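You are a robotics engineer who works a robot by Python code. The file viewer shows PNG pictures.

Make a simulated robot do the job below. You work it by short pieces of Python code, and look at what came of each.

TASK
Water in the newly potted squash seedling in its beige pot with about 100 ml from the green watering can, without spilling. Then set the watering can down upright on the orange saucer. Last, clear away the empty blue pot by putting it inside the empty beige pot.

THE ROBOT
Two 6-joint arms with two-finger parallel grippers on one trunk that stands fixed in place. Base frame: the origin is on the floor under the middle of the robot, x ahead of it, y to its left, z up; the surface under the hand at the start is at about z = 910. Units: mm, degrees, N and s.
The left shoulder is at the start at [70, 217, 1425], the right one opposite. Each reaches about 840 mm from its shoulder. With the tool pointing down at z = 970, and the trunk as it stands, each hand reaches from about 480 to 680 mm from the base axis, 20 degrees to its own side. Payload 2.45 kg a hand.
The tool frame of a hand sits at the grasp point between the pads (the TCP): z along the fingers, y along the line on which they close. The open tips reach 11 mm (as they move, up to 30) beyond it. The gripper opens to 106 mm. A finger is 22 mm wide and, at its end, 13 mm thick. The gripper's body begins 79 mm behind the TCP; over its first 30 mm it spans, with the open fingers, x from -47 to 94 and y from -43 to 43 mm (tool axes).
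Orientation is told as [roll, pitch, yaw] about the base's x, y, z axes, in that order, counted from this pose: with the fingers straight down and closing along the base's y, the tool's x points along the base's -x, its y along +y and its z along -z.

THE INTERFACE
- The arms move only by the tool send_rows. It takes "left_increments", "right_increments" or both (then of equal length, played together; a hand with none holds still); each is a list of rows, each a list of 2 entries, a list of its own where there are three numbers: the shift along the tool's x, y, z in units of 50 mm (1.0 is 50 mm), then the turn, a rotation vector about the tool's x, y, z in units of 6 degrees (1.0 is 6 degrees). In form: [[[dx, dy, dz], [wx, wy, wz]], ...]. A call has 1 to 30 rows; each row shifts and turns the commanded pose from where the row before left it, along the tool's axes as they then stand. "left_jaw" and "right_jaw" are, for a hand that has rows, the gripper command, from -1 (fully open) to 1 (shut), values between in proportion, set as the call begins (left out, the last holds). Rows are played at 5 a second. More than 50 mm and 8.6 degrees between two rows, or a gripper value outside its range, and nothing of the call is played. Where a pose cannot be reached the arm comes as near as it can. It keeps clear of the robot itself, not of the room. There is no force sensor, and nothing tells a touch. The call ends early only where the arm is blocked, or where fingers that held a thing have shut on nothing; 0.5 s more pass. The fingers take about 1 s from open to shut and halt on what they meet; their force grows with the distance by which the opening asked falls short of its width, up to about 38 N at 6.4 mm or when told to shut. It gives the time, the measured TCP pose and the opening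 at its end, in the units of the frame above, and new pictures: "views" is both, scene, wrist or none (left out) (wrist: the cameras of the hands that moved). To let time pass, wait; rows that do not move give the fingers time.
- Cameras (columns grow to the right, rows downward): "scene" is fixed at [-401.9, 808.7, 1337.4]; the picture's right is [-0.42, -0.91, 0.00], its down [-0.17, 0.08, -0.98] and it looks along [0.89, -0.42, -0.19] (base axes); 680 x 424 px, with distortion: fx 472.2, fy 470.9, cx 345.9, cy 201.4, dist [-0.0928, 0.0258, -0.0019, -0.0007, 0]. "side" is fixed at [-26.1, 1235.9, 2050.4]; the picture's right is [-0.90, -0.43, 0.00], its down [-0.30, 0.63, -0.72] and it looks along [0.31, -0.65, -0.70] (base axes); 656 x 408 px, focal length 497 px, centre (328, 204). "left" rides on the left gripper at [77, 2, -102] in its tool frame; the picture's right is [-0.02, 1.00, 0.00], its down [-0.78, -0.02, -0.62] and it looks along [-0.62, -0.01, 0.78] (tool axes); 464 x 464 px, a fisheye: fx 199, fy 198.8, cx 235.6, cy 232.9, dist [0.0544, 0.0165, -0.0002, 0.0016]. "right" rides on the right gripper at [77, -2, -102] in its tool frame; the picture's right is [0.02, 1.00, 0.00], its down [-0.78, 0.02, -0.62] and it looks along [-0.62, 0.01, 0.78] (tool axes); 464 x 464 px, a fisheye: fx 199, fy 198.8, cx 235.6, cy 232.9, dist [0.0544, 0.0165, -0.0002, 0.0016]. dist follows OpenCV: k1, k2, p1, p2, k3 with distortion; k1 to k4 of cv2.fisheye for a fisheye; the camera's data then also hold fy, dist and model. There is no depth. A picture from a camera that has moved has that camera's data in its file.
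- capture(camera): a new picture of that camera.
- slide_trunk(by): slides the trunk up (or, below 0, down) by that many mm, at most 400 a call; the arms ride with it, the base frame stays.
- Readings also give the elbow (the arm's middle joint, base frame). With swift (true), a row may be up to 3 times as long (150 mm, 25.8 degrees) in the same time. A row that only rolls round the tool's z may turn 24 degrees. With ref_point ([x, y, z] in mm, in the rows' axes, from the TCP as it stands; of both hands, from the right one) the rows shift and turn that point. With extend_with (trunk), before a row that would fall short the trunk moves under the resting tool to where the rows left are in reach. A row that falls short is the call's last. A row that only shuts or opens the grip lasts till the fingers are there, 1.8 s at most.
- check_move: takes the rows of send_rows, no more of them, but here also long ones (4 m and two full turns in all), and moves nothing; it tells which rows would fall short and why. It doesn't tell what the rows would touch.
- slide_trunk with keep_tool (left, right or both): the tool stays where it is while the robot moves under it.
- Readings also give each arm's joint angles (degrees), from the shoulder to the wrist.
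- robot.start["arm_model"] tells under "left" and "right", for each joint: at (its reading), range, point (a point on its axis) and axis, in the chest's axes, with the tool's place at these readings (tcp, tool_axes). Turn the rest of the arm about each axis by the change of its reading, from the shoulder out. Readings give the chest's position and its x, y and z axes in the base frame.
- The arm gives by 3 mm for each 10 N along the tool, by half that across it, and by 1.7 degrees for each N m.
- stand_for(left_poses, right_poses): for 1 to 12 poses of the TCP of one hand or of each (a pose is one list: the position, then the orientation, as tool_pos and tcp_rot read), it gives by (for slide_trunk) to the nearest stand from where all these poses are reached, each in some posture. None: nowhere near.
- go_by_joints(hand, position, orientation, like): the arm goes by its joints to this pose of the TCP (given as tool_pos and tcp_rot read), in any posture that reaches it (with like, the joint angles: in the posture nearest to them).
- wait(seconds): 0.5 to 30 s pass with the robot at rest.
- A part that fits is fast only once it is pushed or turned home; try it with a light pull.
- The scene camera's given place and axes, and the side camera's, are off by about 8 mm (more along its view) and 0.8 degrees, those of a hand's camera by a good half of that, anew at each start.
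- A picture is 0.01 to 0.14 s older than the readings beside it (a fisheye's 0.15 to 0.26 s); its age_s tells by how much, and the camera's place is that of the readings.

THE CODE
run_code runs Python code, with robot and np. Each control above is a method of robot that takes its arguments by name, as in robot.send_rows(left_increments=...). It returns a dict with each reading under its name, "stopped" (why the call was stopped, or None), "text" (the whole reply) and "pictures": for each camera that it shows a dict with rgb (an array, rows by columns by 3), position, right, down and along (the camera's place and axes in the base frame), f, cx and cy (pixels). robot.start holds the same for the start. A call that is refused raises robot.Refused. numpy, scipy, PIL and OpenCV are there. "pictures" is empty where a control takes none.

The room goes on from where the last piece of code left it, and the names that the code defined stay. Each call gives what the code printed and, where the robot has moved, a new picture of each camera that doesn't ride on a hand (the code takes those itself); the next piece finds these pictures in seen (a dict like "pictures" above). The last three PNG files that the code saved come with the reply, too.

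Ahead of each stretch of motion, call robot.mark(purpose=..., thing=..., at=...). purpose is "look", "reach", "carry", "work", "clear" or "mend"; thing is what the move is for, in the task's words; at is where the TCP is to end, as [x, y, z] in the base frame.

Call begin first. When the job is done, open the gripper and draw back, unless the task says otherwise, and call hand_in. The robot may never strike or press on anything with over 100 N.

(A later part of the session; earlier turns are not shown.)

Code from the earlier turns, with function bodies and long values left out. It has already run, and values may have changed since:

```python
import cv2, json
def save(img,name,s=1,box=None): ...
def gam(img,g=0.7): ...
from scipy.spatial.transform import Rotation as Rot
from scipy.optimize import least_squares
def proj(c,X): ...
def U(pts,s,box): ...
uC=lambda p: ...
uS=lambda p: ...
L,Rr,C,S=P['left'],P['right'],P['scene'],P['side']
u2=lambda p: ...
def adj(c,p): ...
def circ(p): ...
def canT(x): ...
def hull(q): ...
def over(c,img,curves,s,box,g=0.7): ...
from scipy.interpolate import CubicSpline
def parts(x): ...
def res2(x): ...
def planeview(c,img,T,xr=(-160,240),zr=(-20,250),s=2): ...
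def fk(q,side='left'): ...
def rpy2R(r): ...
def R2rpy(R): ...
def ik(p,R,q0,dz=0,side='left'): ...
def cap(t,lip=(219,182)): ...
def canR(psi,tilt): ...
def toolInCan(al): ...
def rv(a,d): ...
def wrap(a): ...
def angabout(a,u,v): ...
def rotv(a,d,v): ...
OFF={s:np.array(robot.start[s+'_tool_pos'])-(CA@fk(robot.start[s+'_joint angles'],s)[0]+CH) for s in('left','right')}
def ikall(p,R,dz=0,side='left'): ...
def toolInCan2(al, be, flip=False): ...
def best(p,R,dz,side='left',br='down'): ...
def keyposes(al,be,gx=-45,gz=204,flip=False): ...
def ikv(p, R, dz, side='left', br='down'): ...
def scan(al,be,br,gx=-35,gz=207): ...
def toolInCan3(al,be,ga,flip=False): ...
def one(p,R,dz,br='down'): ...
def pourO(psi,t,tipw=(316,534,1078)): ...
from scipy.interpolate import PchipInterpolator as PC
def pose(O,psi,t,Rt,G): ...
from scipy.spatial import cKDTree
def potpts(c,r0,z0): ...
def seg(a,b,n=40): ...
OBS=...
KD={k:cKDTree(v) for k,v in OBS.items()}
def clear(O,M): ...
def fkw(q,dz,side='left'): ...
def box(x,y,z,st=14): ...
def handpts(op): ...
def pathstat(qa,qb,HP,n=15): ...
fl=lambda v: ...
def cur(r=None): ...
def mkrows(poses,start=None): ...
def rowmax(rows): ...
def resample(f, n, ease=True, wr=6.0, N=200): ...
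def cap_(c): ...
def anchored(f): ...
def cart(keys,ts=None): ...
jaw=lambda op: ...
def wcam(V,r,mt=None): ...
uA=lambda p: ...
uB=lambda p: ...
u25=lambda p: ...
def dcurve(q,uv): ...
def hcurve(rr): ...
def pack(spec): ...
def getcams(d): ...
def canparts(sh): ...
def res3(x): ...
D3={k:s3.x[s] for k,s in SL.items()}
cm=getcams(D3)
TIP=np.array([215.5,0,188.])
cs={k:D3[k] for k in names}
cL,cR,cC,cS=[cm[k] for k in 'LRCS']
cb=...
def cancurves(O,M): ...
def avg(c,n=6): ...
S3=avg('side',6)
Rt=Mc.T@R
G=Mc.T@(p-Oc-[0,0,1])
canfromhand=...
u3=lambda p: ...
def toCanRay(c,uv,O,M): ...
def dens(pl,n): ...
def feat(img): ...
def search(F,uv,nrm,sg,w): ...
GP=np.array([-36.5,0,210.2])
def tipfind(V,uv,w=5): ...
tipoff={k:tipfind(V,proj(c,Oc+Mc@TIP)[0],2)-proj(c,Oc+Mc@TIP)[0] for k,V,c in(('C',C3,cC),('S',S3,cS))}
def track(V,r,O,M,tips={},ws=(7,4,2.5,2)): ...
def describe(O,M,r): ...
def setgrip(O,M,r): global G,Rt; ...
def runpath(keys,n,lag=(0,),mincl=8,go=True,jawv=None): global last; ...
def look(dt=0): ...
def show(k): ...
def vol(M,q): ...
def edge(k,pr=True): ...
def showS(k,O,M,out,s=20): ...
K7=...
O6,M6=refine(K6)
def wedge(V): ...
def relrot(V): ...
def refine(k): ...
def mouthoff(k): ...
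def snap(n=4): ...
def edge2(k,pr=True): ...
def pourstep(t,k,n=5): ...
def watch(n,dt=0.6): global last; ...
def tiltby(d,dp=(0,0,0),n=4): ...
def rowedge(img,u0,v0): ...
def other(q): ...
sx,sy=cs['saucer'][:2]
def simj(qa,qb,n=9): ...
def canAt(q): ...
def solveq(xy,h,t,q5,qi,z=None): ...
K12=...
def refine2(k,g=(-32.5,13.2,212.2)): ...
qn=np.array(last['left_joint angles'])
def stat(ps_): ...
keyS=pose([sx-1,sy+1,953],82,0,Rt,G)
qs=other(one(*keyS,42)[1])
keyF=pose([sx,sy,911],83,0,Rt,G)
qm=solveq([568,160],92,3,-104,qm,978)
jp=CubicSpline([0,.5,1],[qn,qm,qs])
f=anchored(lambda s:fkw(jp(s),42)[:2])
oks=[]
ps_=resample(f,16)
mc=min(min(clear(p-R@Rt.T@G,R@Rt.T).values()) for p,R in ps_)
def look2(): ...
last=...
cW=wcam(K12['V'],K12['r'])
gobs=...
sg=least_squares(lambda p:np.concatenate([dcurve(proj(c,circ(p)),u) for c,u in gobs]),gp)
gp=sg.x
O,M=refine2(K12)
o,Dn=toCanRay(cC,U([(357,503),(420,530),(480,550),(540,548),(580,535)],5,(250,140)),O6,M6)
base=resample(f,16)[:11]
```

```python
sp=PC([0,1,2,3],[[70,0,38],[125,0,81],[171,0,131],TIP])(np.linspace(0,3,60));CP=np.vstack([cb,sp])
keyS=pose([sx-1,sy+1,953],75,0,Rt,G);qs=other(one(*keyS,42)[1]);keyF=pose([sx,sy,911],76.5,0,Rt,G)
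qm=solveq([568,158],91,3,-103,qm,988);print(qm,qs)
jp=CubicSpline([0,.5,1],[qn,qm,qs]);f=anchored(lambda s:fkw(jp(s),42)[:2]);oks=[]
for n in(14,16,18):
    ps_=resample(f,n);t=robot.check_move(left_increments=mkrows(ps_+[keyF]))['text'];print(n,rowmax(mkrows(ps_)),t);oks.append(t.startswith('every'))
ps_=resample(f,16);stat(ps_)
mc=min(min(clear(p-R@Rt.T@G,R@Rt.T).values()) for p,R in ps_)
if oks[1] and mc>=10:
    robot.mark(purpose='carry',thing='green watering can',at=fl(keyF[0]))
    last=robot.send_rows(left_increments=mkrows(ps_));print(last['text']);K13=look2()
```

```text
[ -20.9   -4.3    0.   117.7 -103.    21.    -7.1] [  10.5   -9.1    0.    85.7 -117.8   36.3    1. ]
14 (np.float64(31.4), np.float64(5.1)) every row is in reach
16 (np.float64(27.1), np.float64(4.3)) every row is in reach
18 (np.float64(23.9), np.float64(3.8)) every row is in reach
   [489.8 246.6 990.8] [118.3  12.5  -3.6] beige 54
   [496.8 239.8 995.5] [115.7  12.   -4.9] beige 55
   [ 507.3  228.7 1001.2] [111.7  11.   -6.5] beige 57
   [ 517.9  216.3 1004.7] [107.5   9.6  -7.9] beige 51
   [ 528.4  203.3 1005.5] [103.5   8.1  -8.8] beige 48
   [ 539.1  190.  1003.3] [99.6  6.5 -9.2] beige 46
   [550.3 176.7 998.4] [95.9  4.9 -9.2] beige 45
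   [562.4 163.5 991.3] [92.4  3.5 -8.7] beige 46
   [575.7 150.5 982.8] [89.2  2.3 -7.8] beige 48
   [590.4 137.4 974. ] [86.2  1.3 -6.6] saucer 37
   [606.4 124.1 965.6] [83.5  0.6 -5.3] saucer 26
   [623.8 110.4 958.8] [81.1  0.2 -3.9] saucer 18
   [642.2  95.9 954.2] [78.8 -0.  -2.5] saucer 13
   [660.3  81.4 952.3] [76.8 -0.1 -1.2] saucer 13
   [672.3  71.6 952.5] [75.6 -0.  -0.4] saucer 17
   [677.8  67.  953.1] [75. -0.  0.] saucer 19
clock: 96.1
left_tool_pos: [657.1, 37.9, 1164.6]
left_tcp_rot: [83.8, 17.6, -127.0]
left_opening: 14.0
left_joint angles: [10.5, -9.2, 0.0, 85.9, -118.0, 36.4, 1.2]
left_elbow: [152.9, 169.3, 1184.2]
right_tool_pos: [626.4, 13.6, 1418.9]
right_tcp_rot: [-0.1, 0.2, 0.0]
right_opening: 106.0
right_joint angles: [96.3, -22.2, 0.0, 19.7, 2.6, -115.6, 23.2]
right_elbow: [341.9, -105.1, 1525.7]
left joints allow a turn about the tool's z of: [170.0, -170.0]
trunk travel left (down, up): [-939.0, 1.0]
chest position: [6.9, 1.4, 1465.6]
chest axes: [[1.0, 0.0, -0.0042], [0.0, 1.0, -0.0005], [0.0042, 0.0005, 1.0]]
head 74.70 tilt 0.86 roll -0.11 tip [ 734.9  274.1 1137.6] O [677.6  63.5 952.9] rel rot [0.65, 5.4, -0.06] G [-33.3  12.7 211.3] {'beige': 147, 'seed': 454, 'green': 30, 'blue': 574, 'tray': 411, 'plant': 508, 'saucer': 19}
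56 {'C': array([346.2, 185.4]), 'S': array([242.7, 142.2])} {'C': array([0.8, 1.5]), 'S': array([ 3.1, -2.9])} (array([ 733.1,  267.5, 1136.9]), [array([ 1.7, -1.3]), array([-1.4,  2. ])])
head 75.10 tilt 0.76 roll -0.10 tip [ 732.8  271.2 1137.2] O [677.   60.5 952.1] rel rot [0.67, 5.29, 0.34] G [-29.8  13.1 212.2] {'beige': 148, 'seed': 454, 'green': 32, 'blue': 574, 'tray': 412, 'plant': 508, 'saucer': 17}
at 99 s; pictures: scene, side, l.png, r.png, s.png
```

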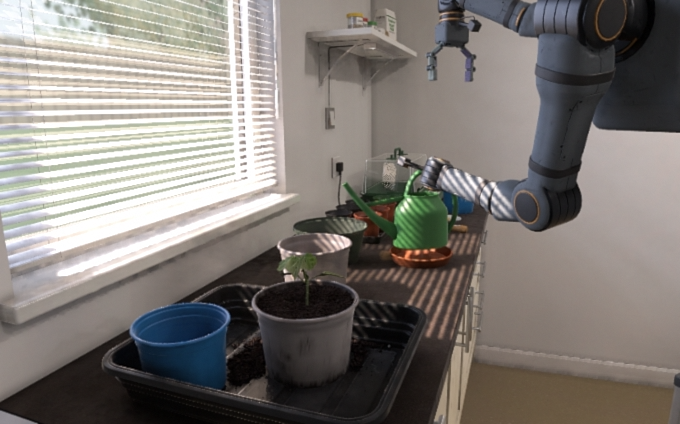

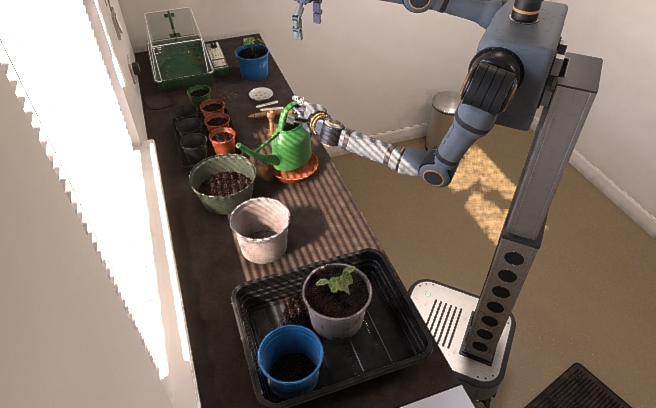

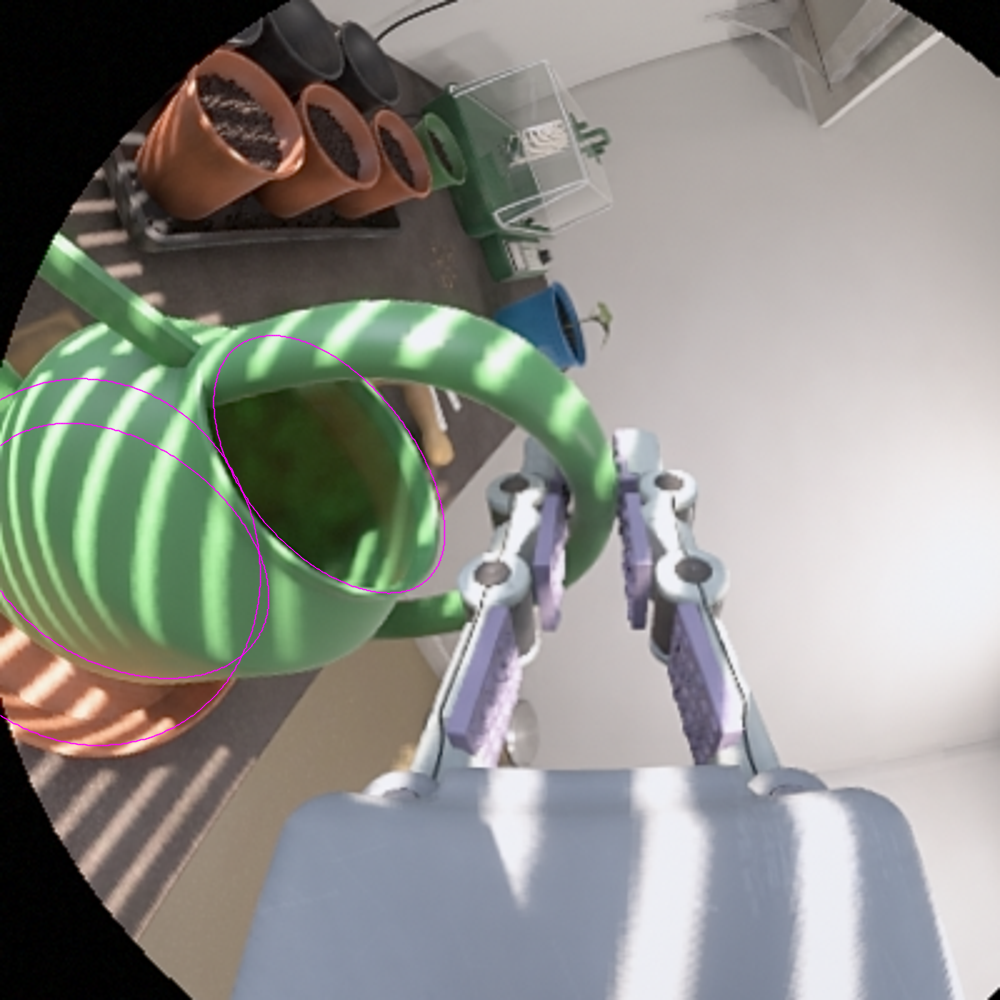

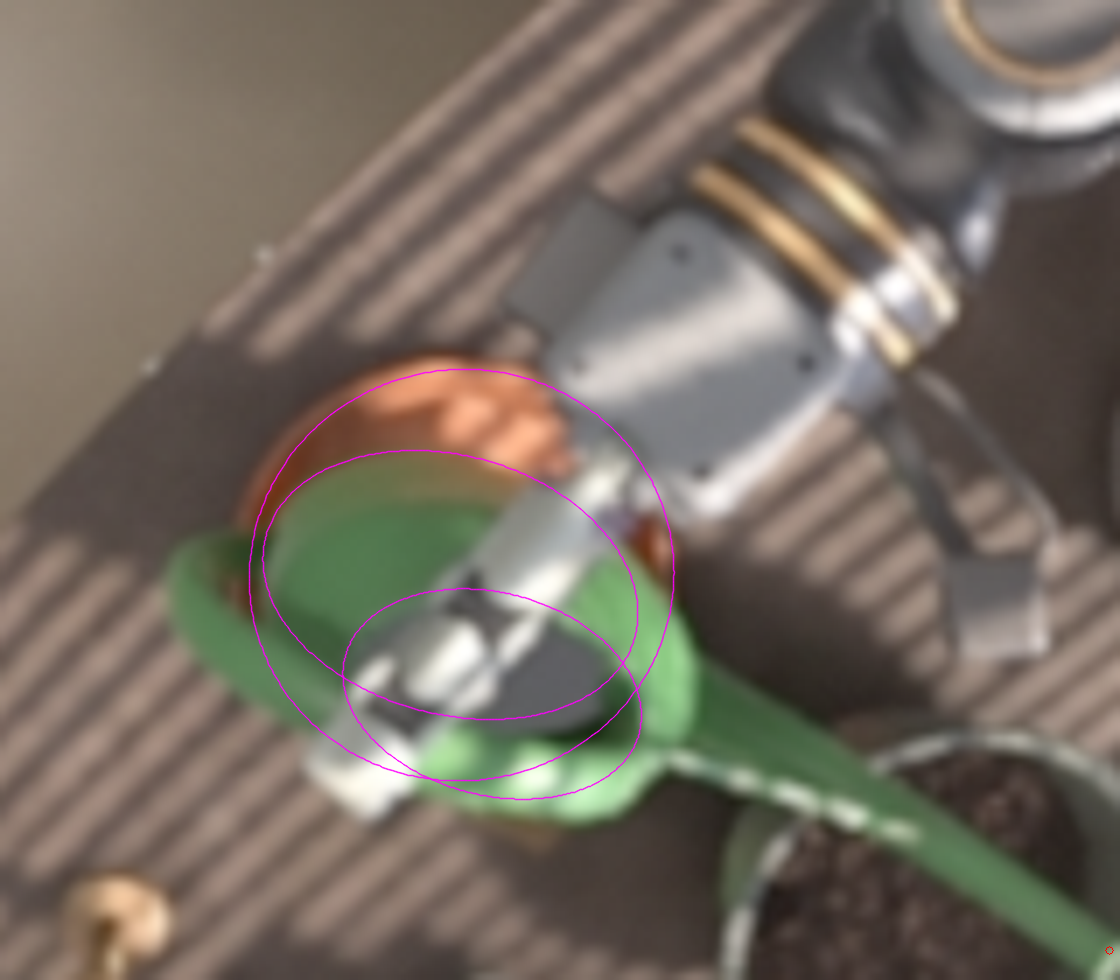

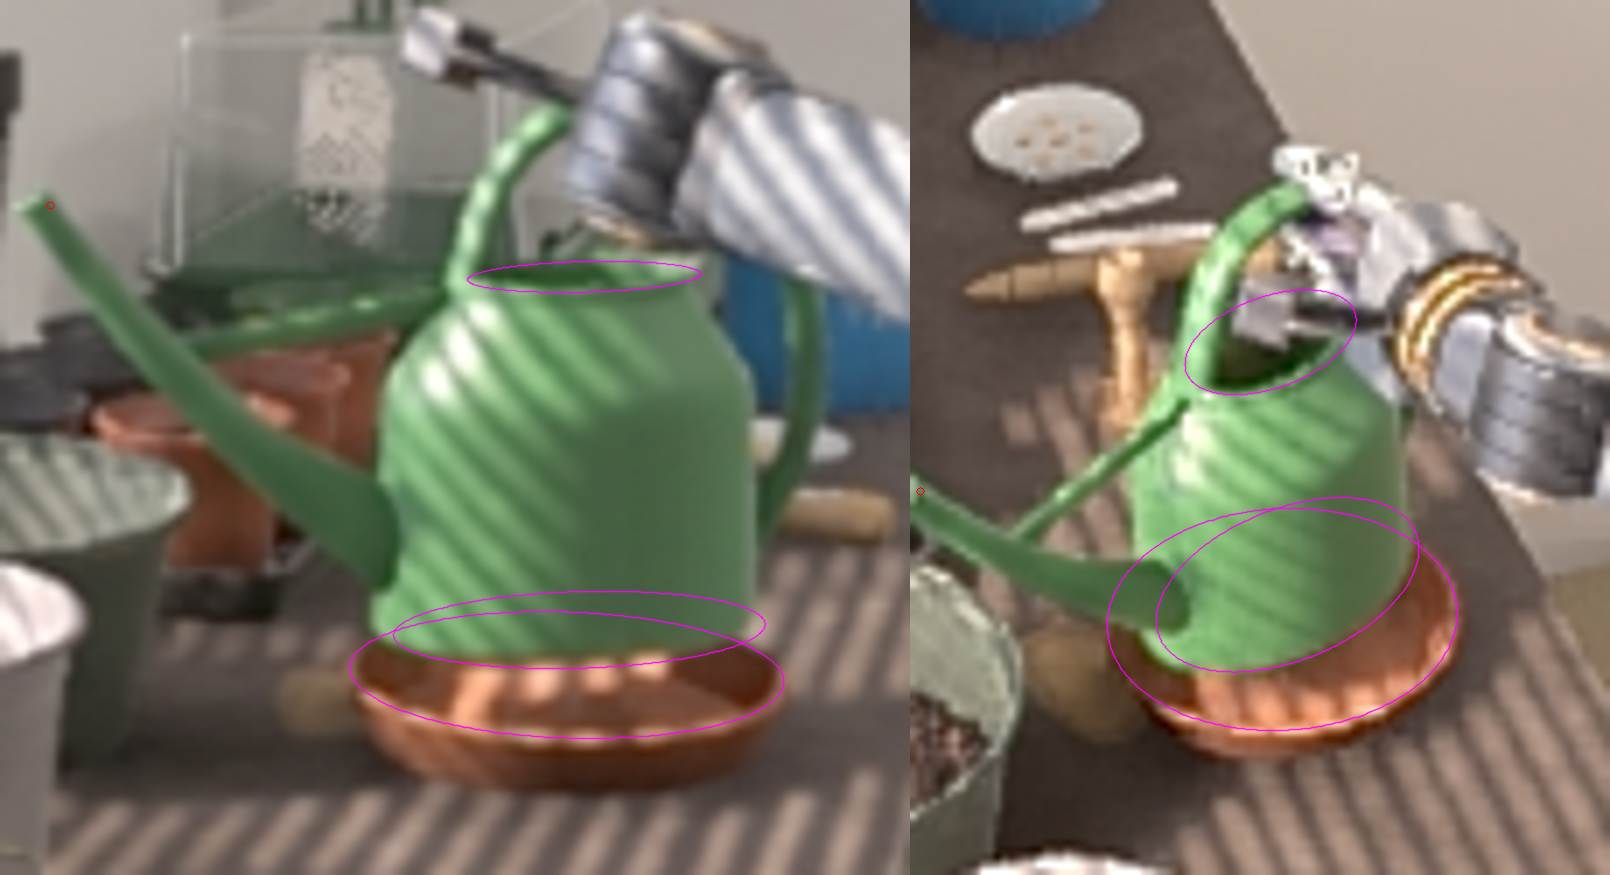

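```python
cv=[circ([sx,sy,913,70]),circ([sx,sy,913,78])]
a=over(cS,S3['rgb'],[],13,(262,140,326,190),1);b=over(cS,S3['rgb'],cv,13,(262,140,326,190),1)
c_=over(cC,K7['C']['rgb'],[],12,(386,235,456,272));d_=over(cC,K7['C']['rgb'],[circ([sx,sy,910,72]),circ([sx,sy,910,80])],12,(386,235,456,272))
save(np.vstack([np.hstack([a,b]),np.hstack([c_,d_])[:,:1664]]),'s.png')
save(np.hstack([over(cR,Rr['rgb'],[],9,(215,105,297,187),1.3),over(cR,Rr['rgb'],cv,9,(215,105,297,187),1.3)]),'r.png')
save(over(cC,K13['C']['rgb'],[],18,(382,215,460,275)),'l.png')
```

```text
at 99 s; pictures: s.png, r.png, l.png
```

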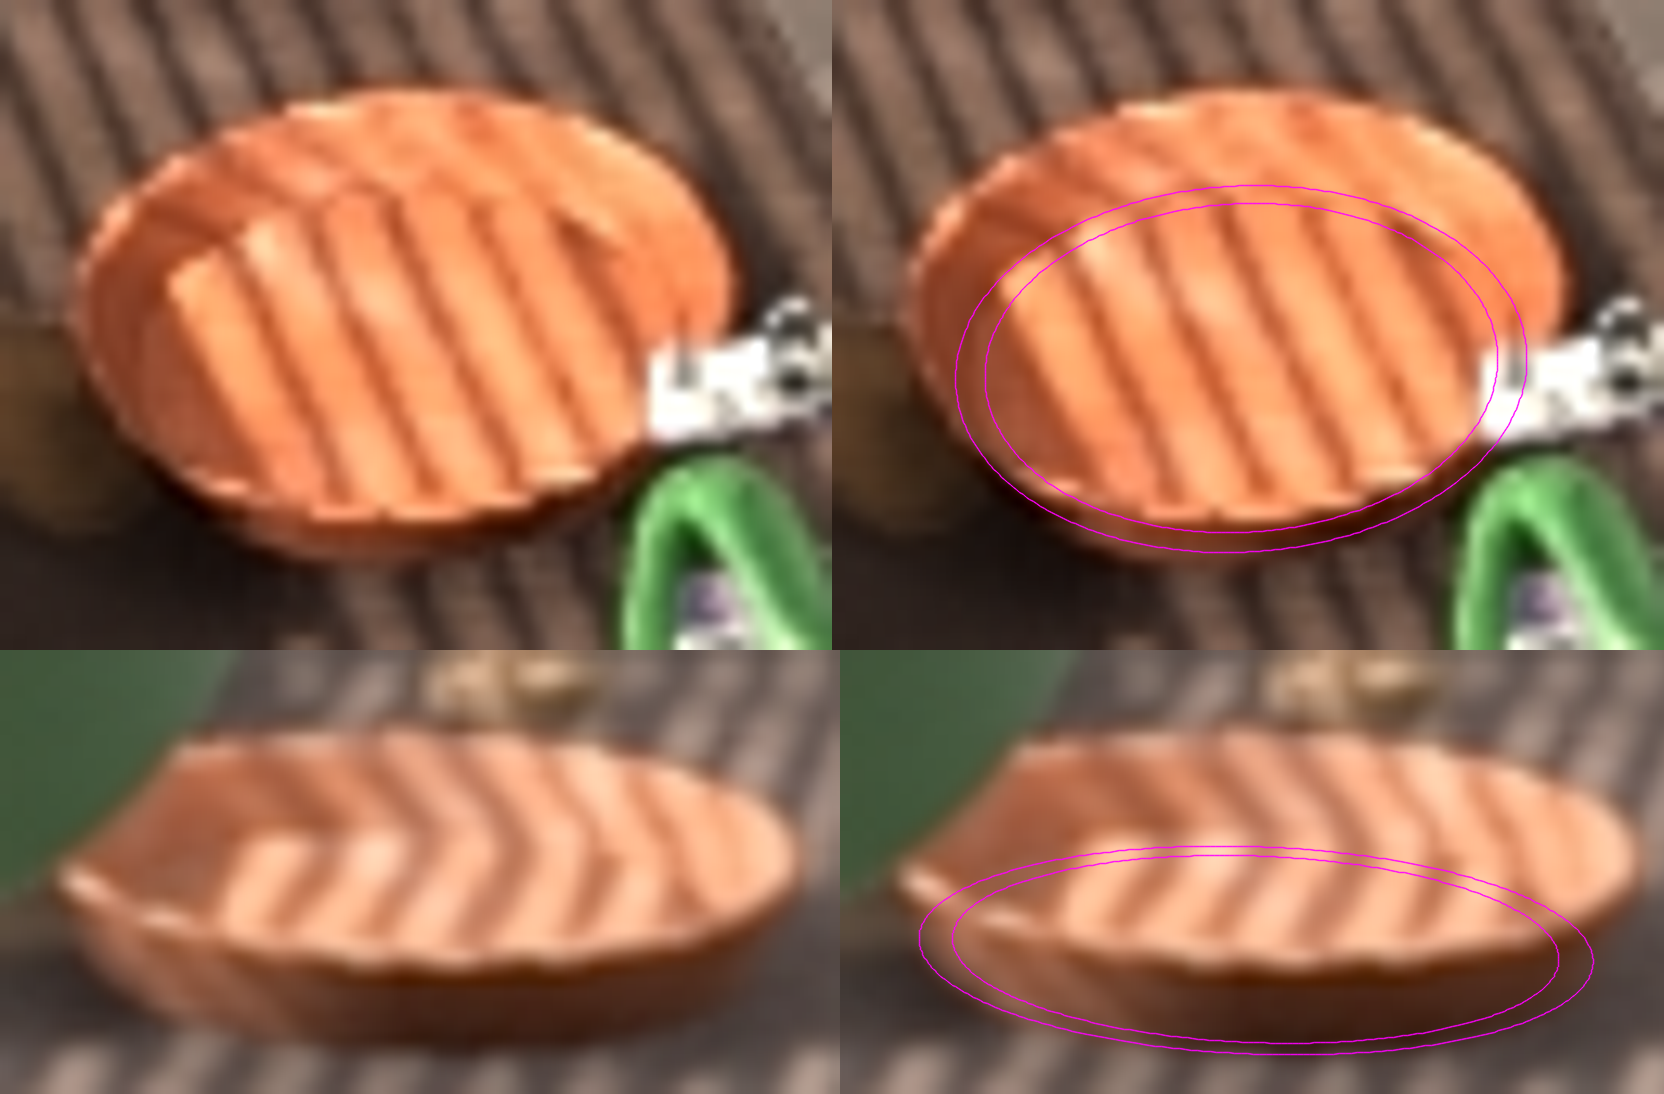

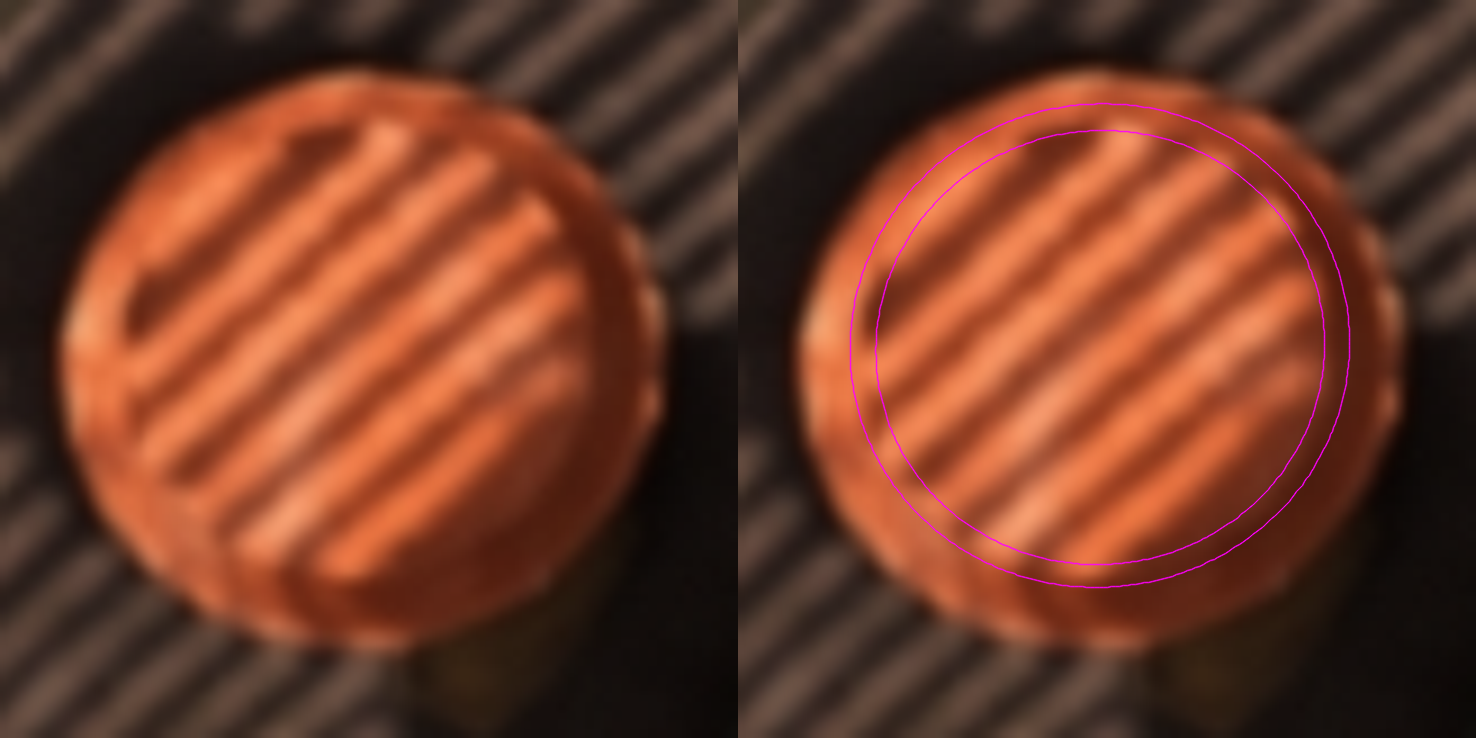

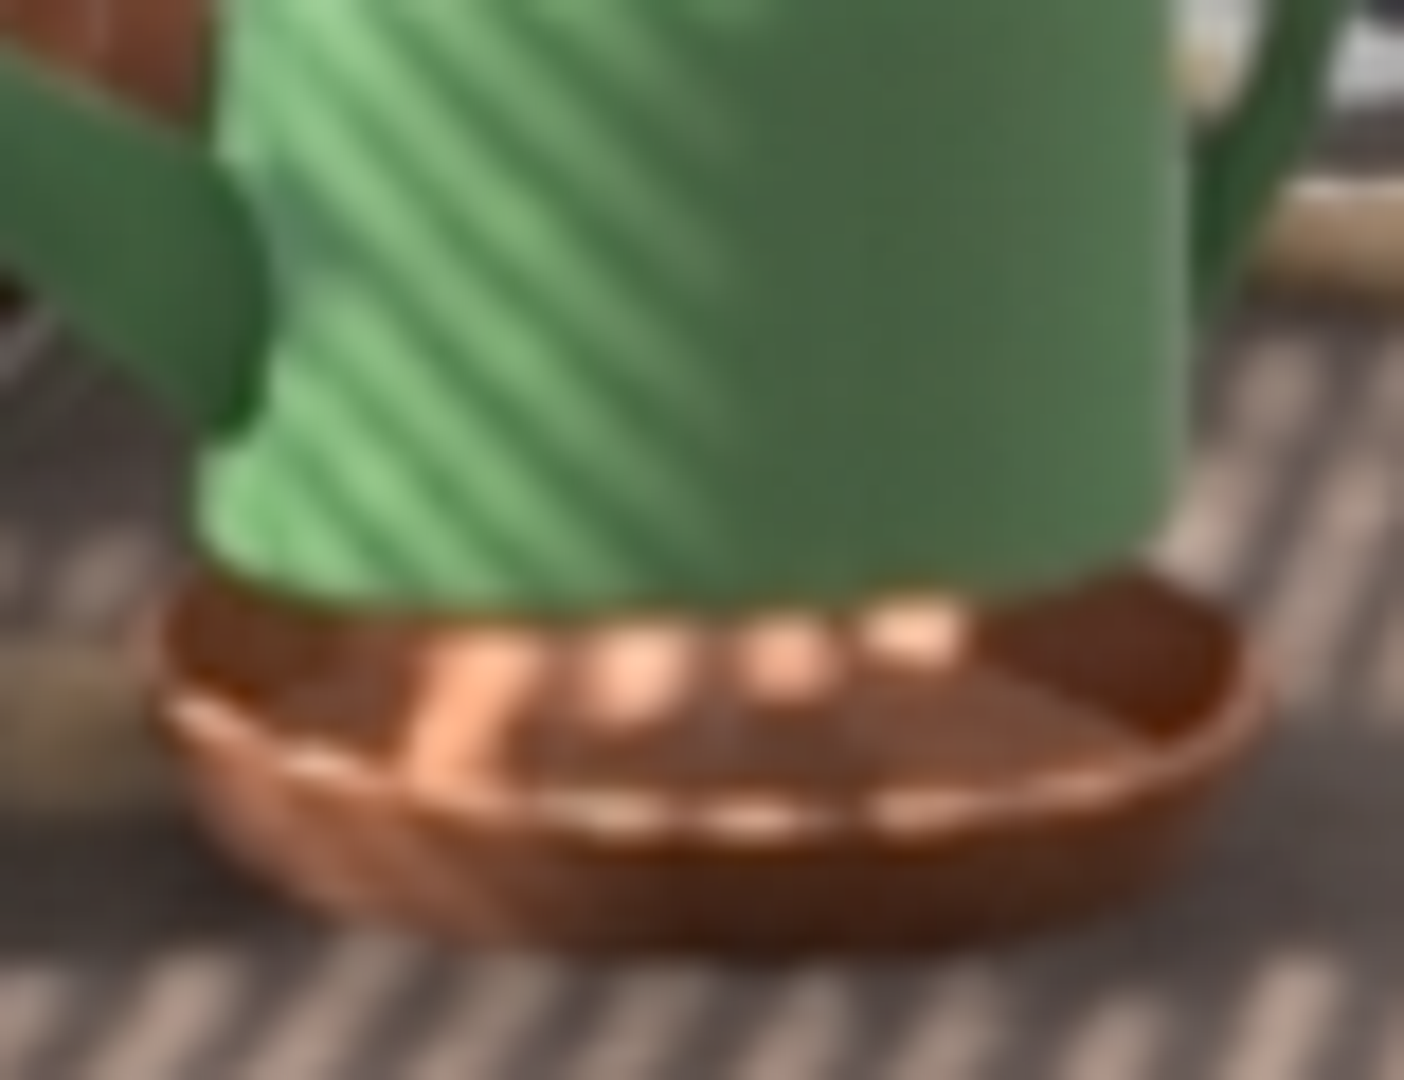

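```python
O,M=K13['O'],K13['M'];setgrip(O,M,K13['r']);Mh=canR(75,0)
Ot=O+Mh@[-2.5,1.3,0];print(Ot)
ok=runpath([pose(Ot+[0,0,-17],76,0.2,Rt,G),pose(Ot+[0,0,-33],76.5,0,Rt,G)],8,mincl=-99)
def look3():
    K=dict(V=avg('left',2),C=avg('scene',4),S=avg('side',3),R=avg('right',2),r=last);O,M,fun=track(K['V'],last,*canfromhand());describe(O,M,last);K['O'],K['M']=O,M
    print('rel',np.round(relrot(K['V']),2),np.round(relrot(K13['V']),2),last['chest axes'][2])
    save(over(cC,K['C']['rgb'],[],11,(335,175,465,275)),'l.png')
    save(np.hstack([over(cS,K['S']['rgb'],[],7,(220,90,340,200)),over(cS,K['R']['rgb'],[],7,(190,90,310,200))]),'s.png');save(gam(K['V']['rgb']),'r.png',2);return K
if ok:K14=look3()
```

```text
[675.7  61.4 952.9]
left hand would fall short: row 4, 5, 6 (row 4: the arm would meet the robot's body; short by 5.0 mm and 0.0 degrees; the last pose is in reach with the trunk moved by -400.0 mm; with extend_with the robot looks for a place from which the rows are in reach) (np.float64(6.0), np.float64(0.5)) {'beige': 133, 'seed': 443, 'green': 16, 'blue': 565, 'tray': 398, 'plant': 500, 'saucer': 1} [  9.8 -10.4   0.   80.5  67.  -32.2 172.7]
at 103 s; pictures: scene, side
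```

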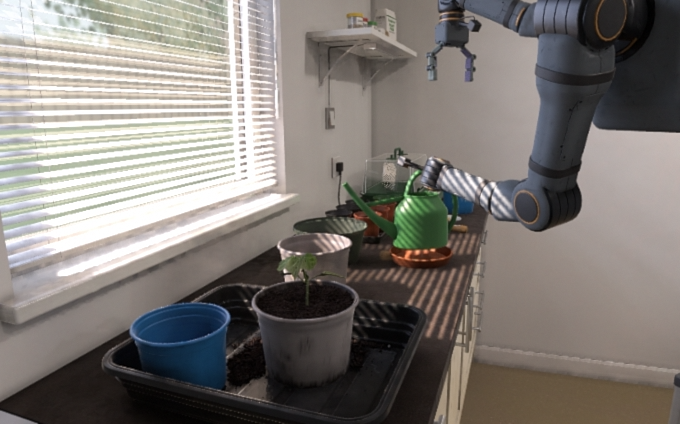

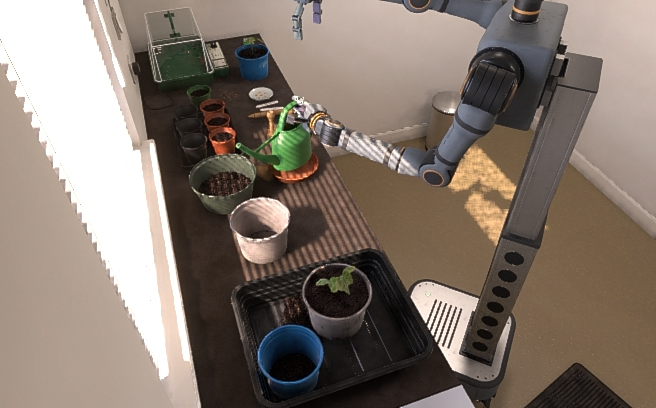

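```python
ok=runpath([pose(Ot+[0,0,-17],74.7,0.2,Rt,G),pose(Ot+[0,0,-33],75,0,Rt,G)],8,mincl=-99)
if ok:K14=look3()
```

```text
every row is in reach (np.float64(5.8), np.float64(0.2)) {'beige': 137, 'seed': 448, 'green': 14, 'blue': 570, 'tray': 403, 'plant': 505, 'saucer': 0} [ 10.3  -9.5   0.   80.2  68.4 -33.8 172.1]
{'stopped': None, 'clock': 109.0, 'left_tool_pos': [655.3, 31.7, 1131.3], 'left_tcp_rot': [83.1, 18.8, -126.4], 'left_opening': 13.6, 'left_joint angles': [10.0, -9.7, 0.0, 80.9, -112.6, 33.5, -7.6], 'trunk travel left (down, up)': [-939.0, 1.0]} aim [ 654.9   32.5 1131.1]
head 75.09 tilt -0.48 roll -0.12 tip [ 731.   268.6 1110.4] O [676.3  61.8 920.5] rel rot [0.44, 5.42, -0.47] G [-32.8  12.1 211.1] {'beige': 138, 'seed': 449, 'green': 15, 'blue': 570, 'tray': 404, 'plant': 505, 'saucer': 2}
rel [1.6 2.1] [1.1 1.9] [0.0039, 0.0007, 1.0]
at 111 s; pictures: scene, side, l.png, s.png, r.png
```

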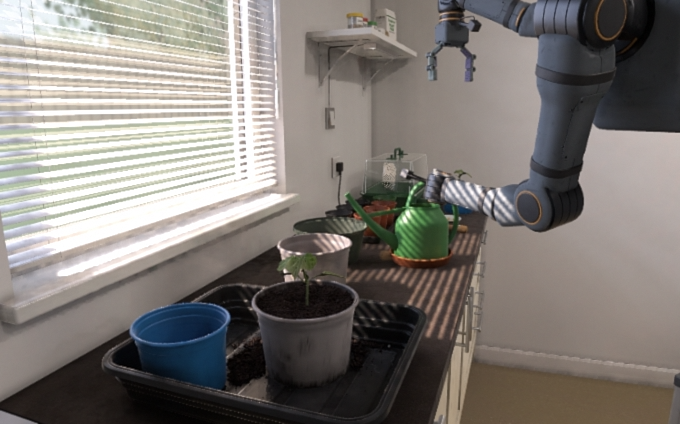

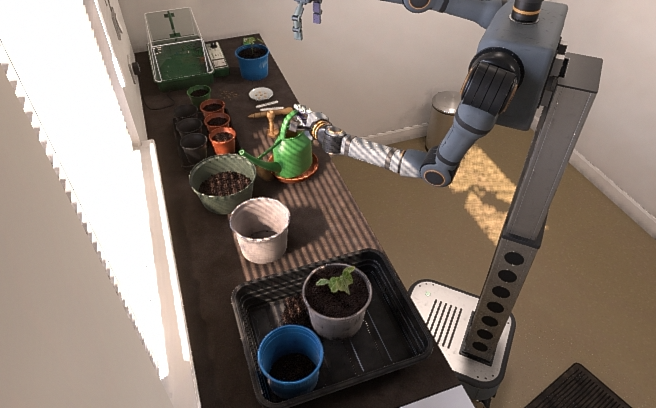

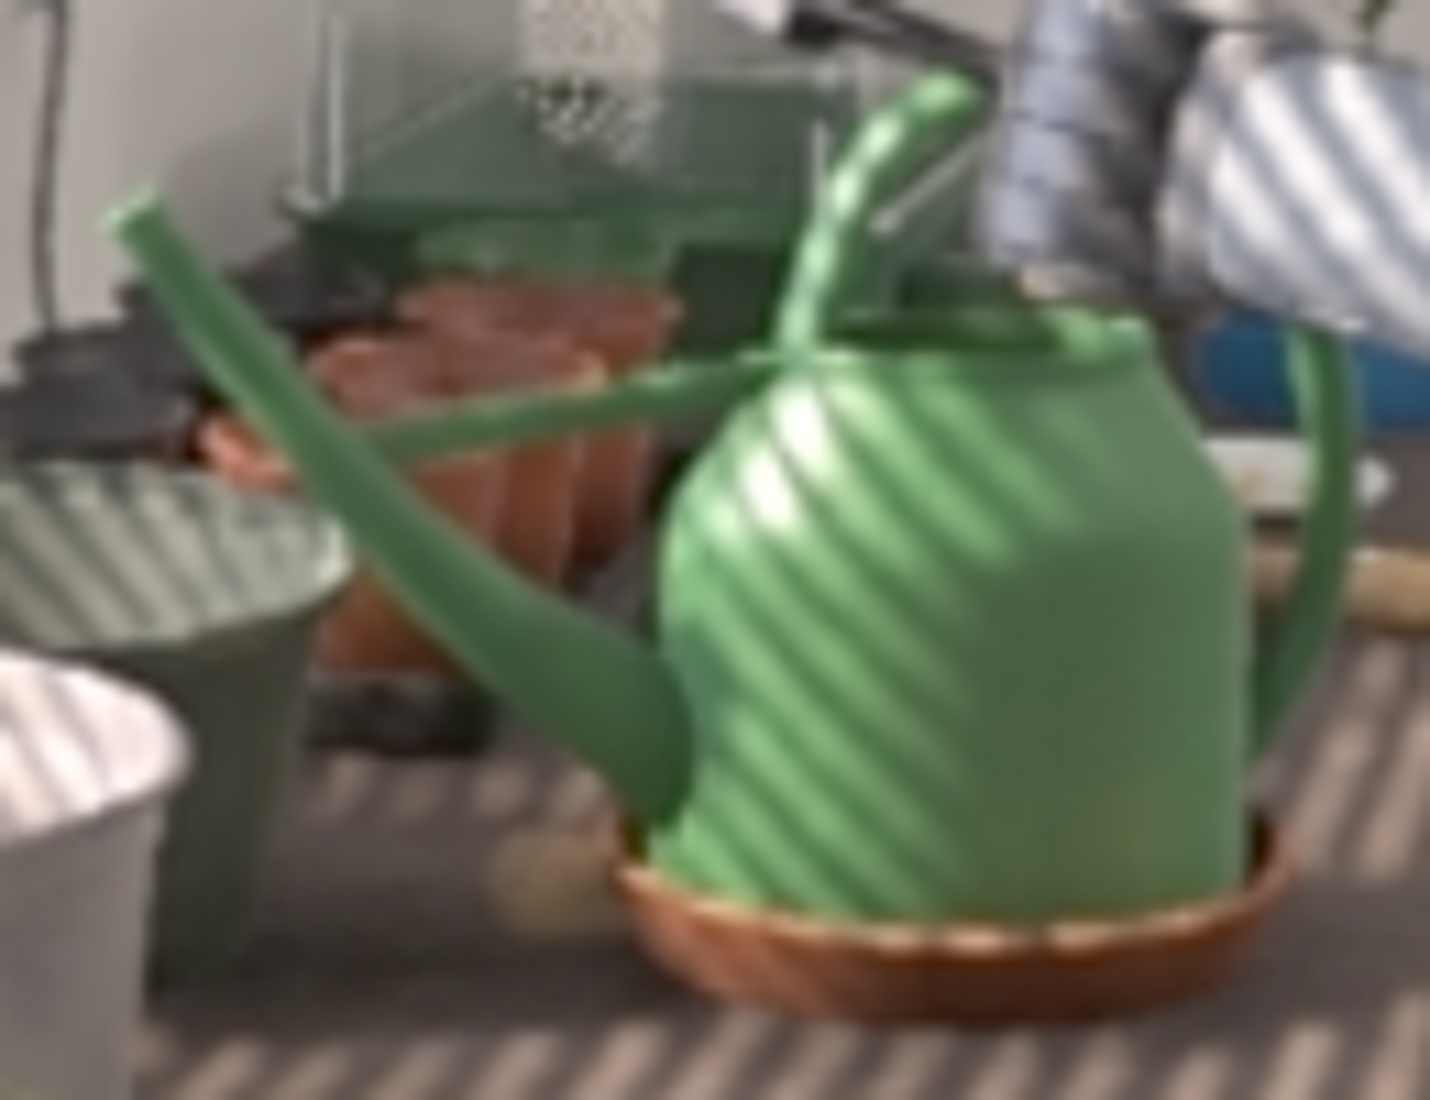

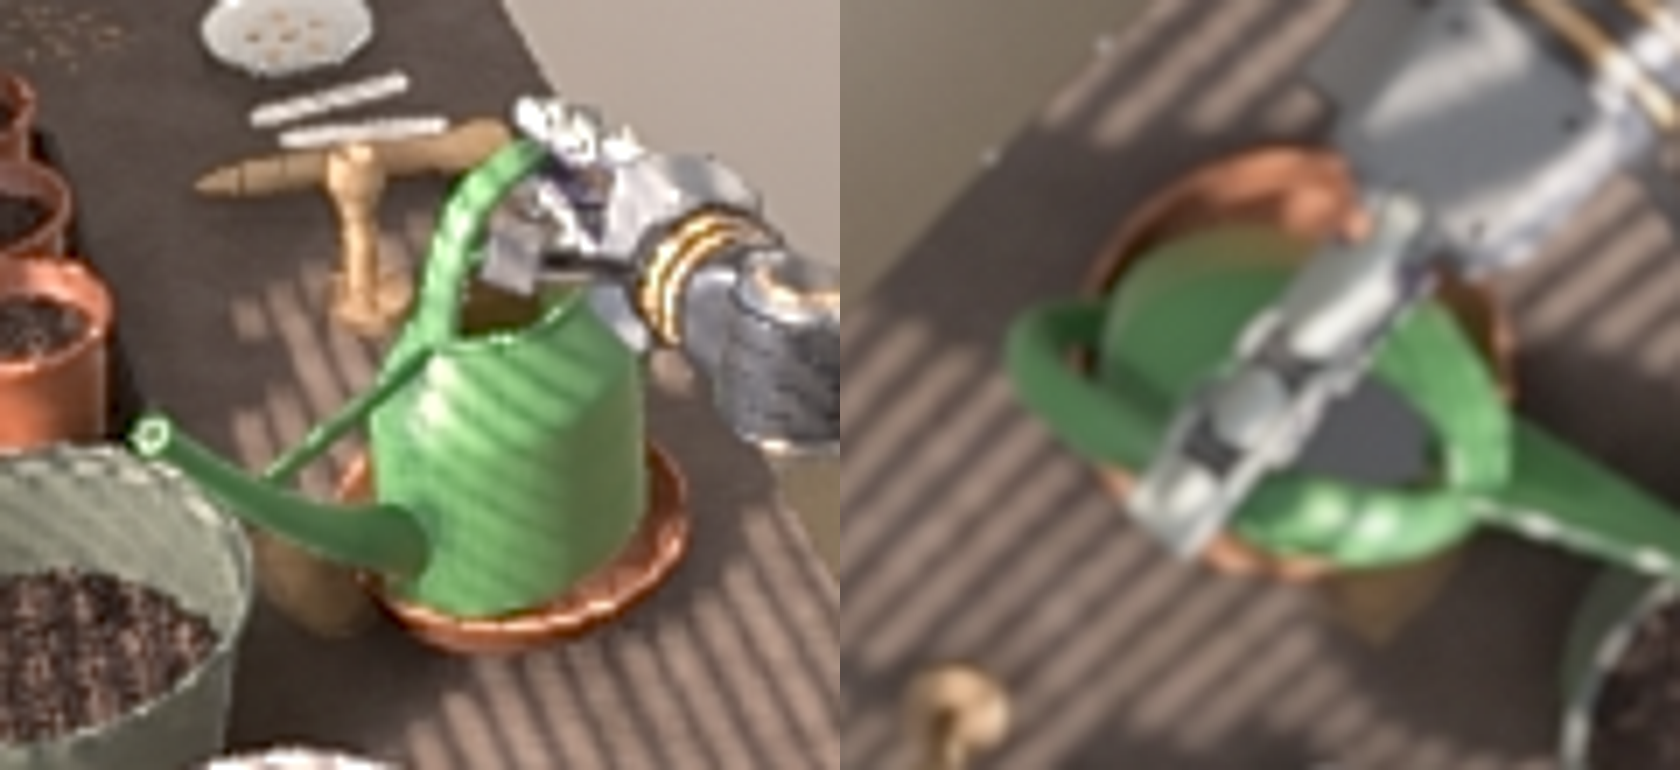

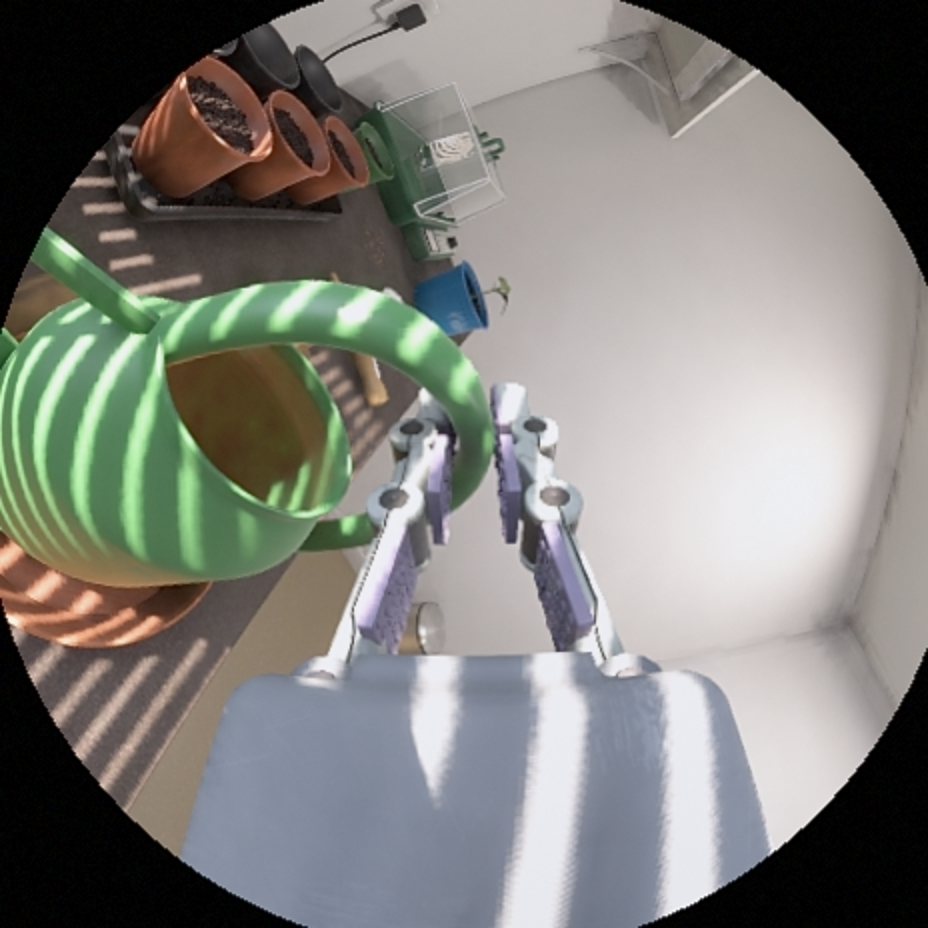

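```python
def shiftC(Ka,Kb,box):
    a,b=[feat(K['C']['rgb'])[0][box[1]:box[3],box[0]:box[2]].astype(np.float32) for K in(Ka,Kb)]
    return cv2.findTransformECC(a,b,np.eye(2,3,dtype=np.float32),cv2.MOTION_TRANSLATION,(3,100,1e-6),None,3)[1][:,2]*2.85
def down(d,n=3):
    global last
    p,R=cur();rows=mkrows([(p+np.array([0,0,-d*(i+1)/n]),R) for i in range(n)]);last=robot.send_rows(left_increments=rows);print({k:last[k] for k in('stopped','left_tool_pos','left_tcp_rot','left_opening','left_joint angles')})
down(6);K15=look3()
for bx in((338,186,368,222),(400,198,442,215),(386,246,456,272)):print(shiftC(K14,K15,bx))
```

```text
{'stopped': None, 'left_tool_pos': [654.7, 33.0, 1130.5], 'left_tcp_rot': [83.4, 19.0, -126.5], 'left_opening': 13.9, 'left_joint angles': [10.1, -9.4, 0.0, 80.0, -110.8, 33.2, -9.4]}
head 75.25 tilt -0.72 roll -0.63 tip [ 730.6  270.3 1109.8] O [678.4  63.7 919.1] rel rot [0.29, 5.26, -0.11] G [-33.   12.7 212. ] {'beige': 136, 'seed': 448, 'green': 14, 'blue': 569, 'tray': 402, 'plant': 504, 'saucer': 2}
rel [0.1 1.6] [1.1 1.9] [0.0026, 0.0005, 1.0]
[-0.5 -0.1]
[-0.1  1.9]
[-0.4  0. ]
at 118 s; pictures: scene, side, l.png, s.png, r.png
```

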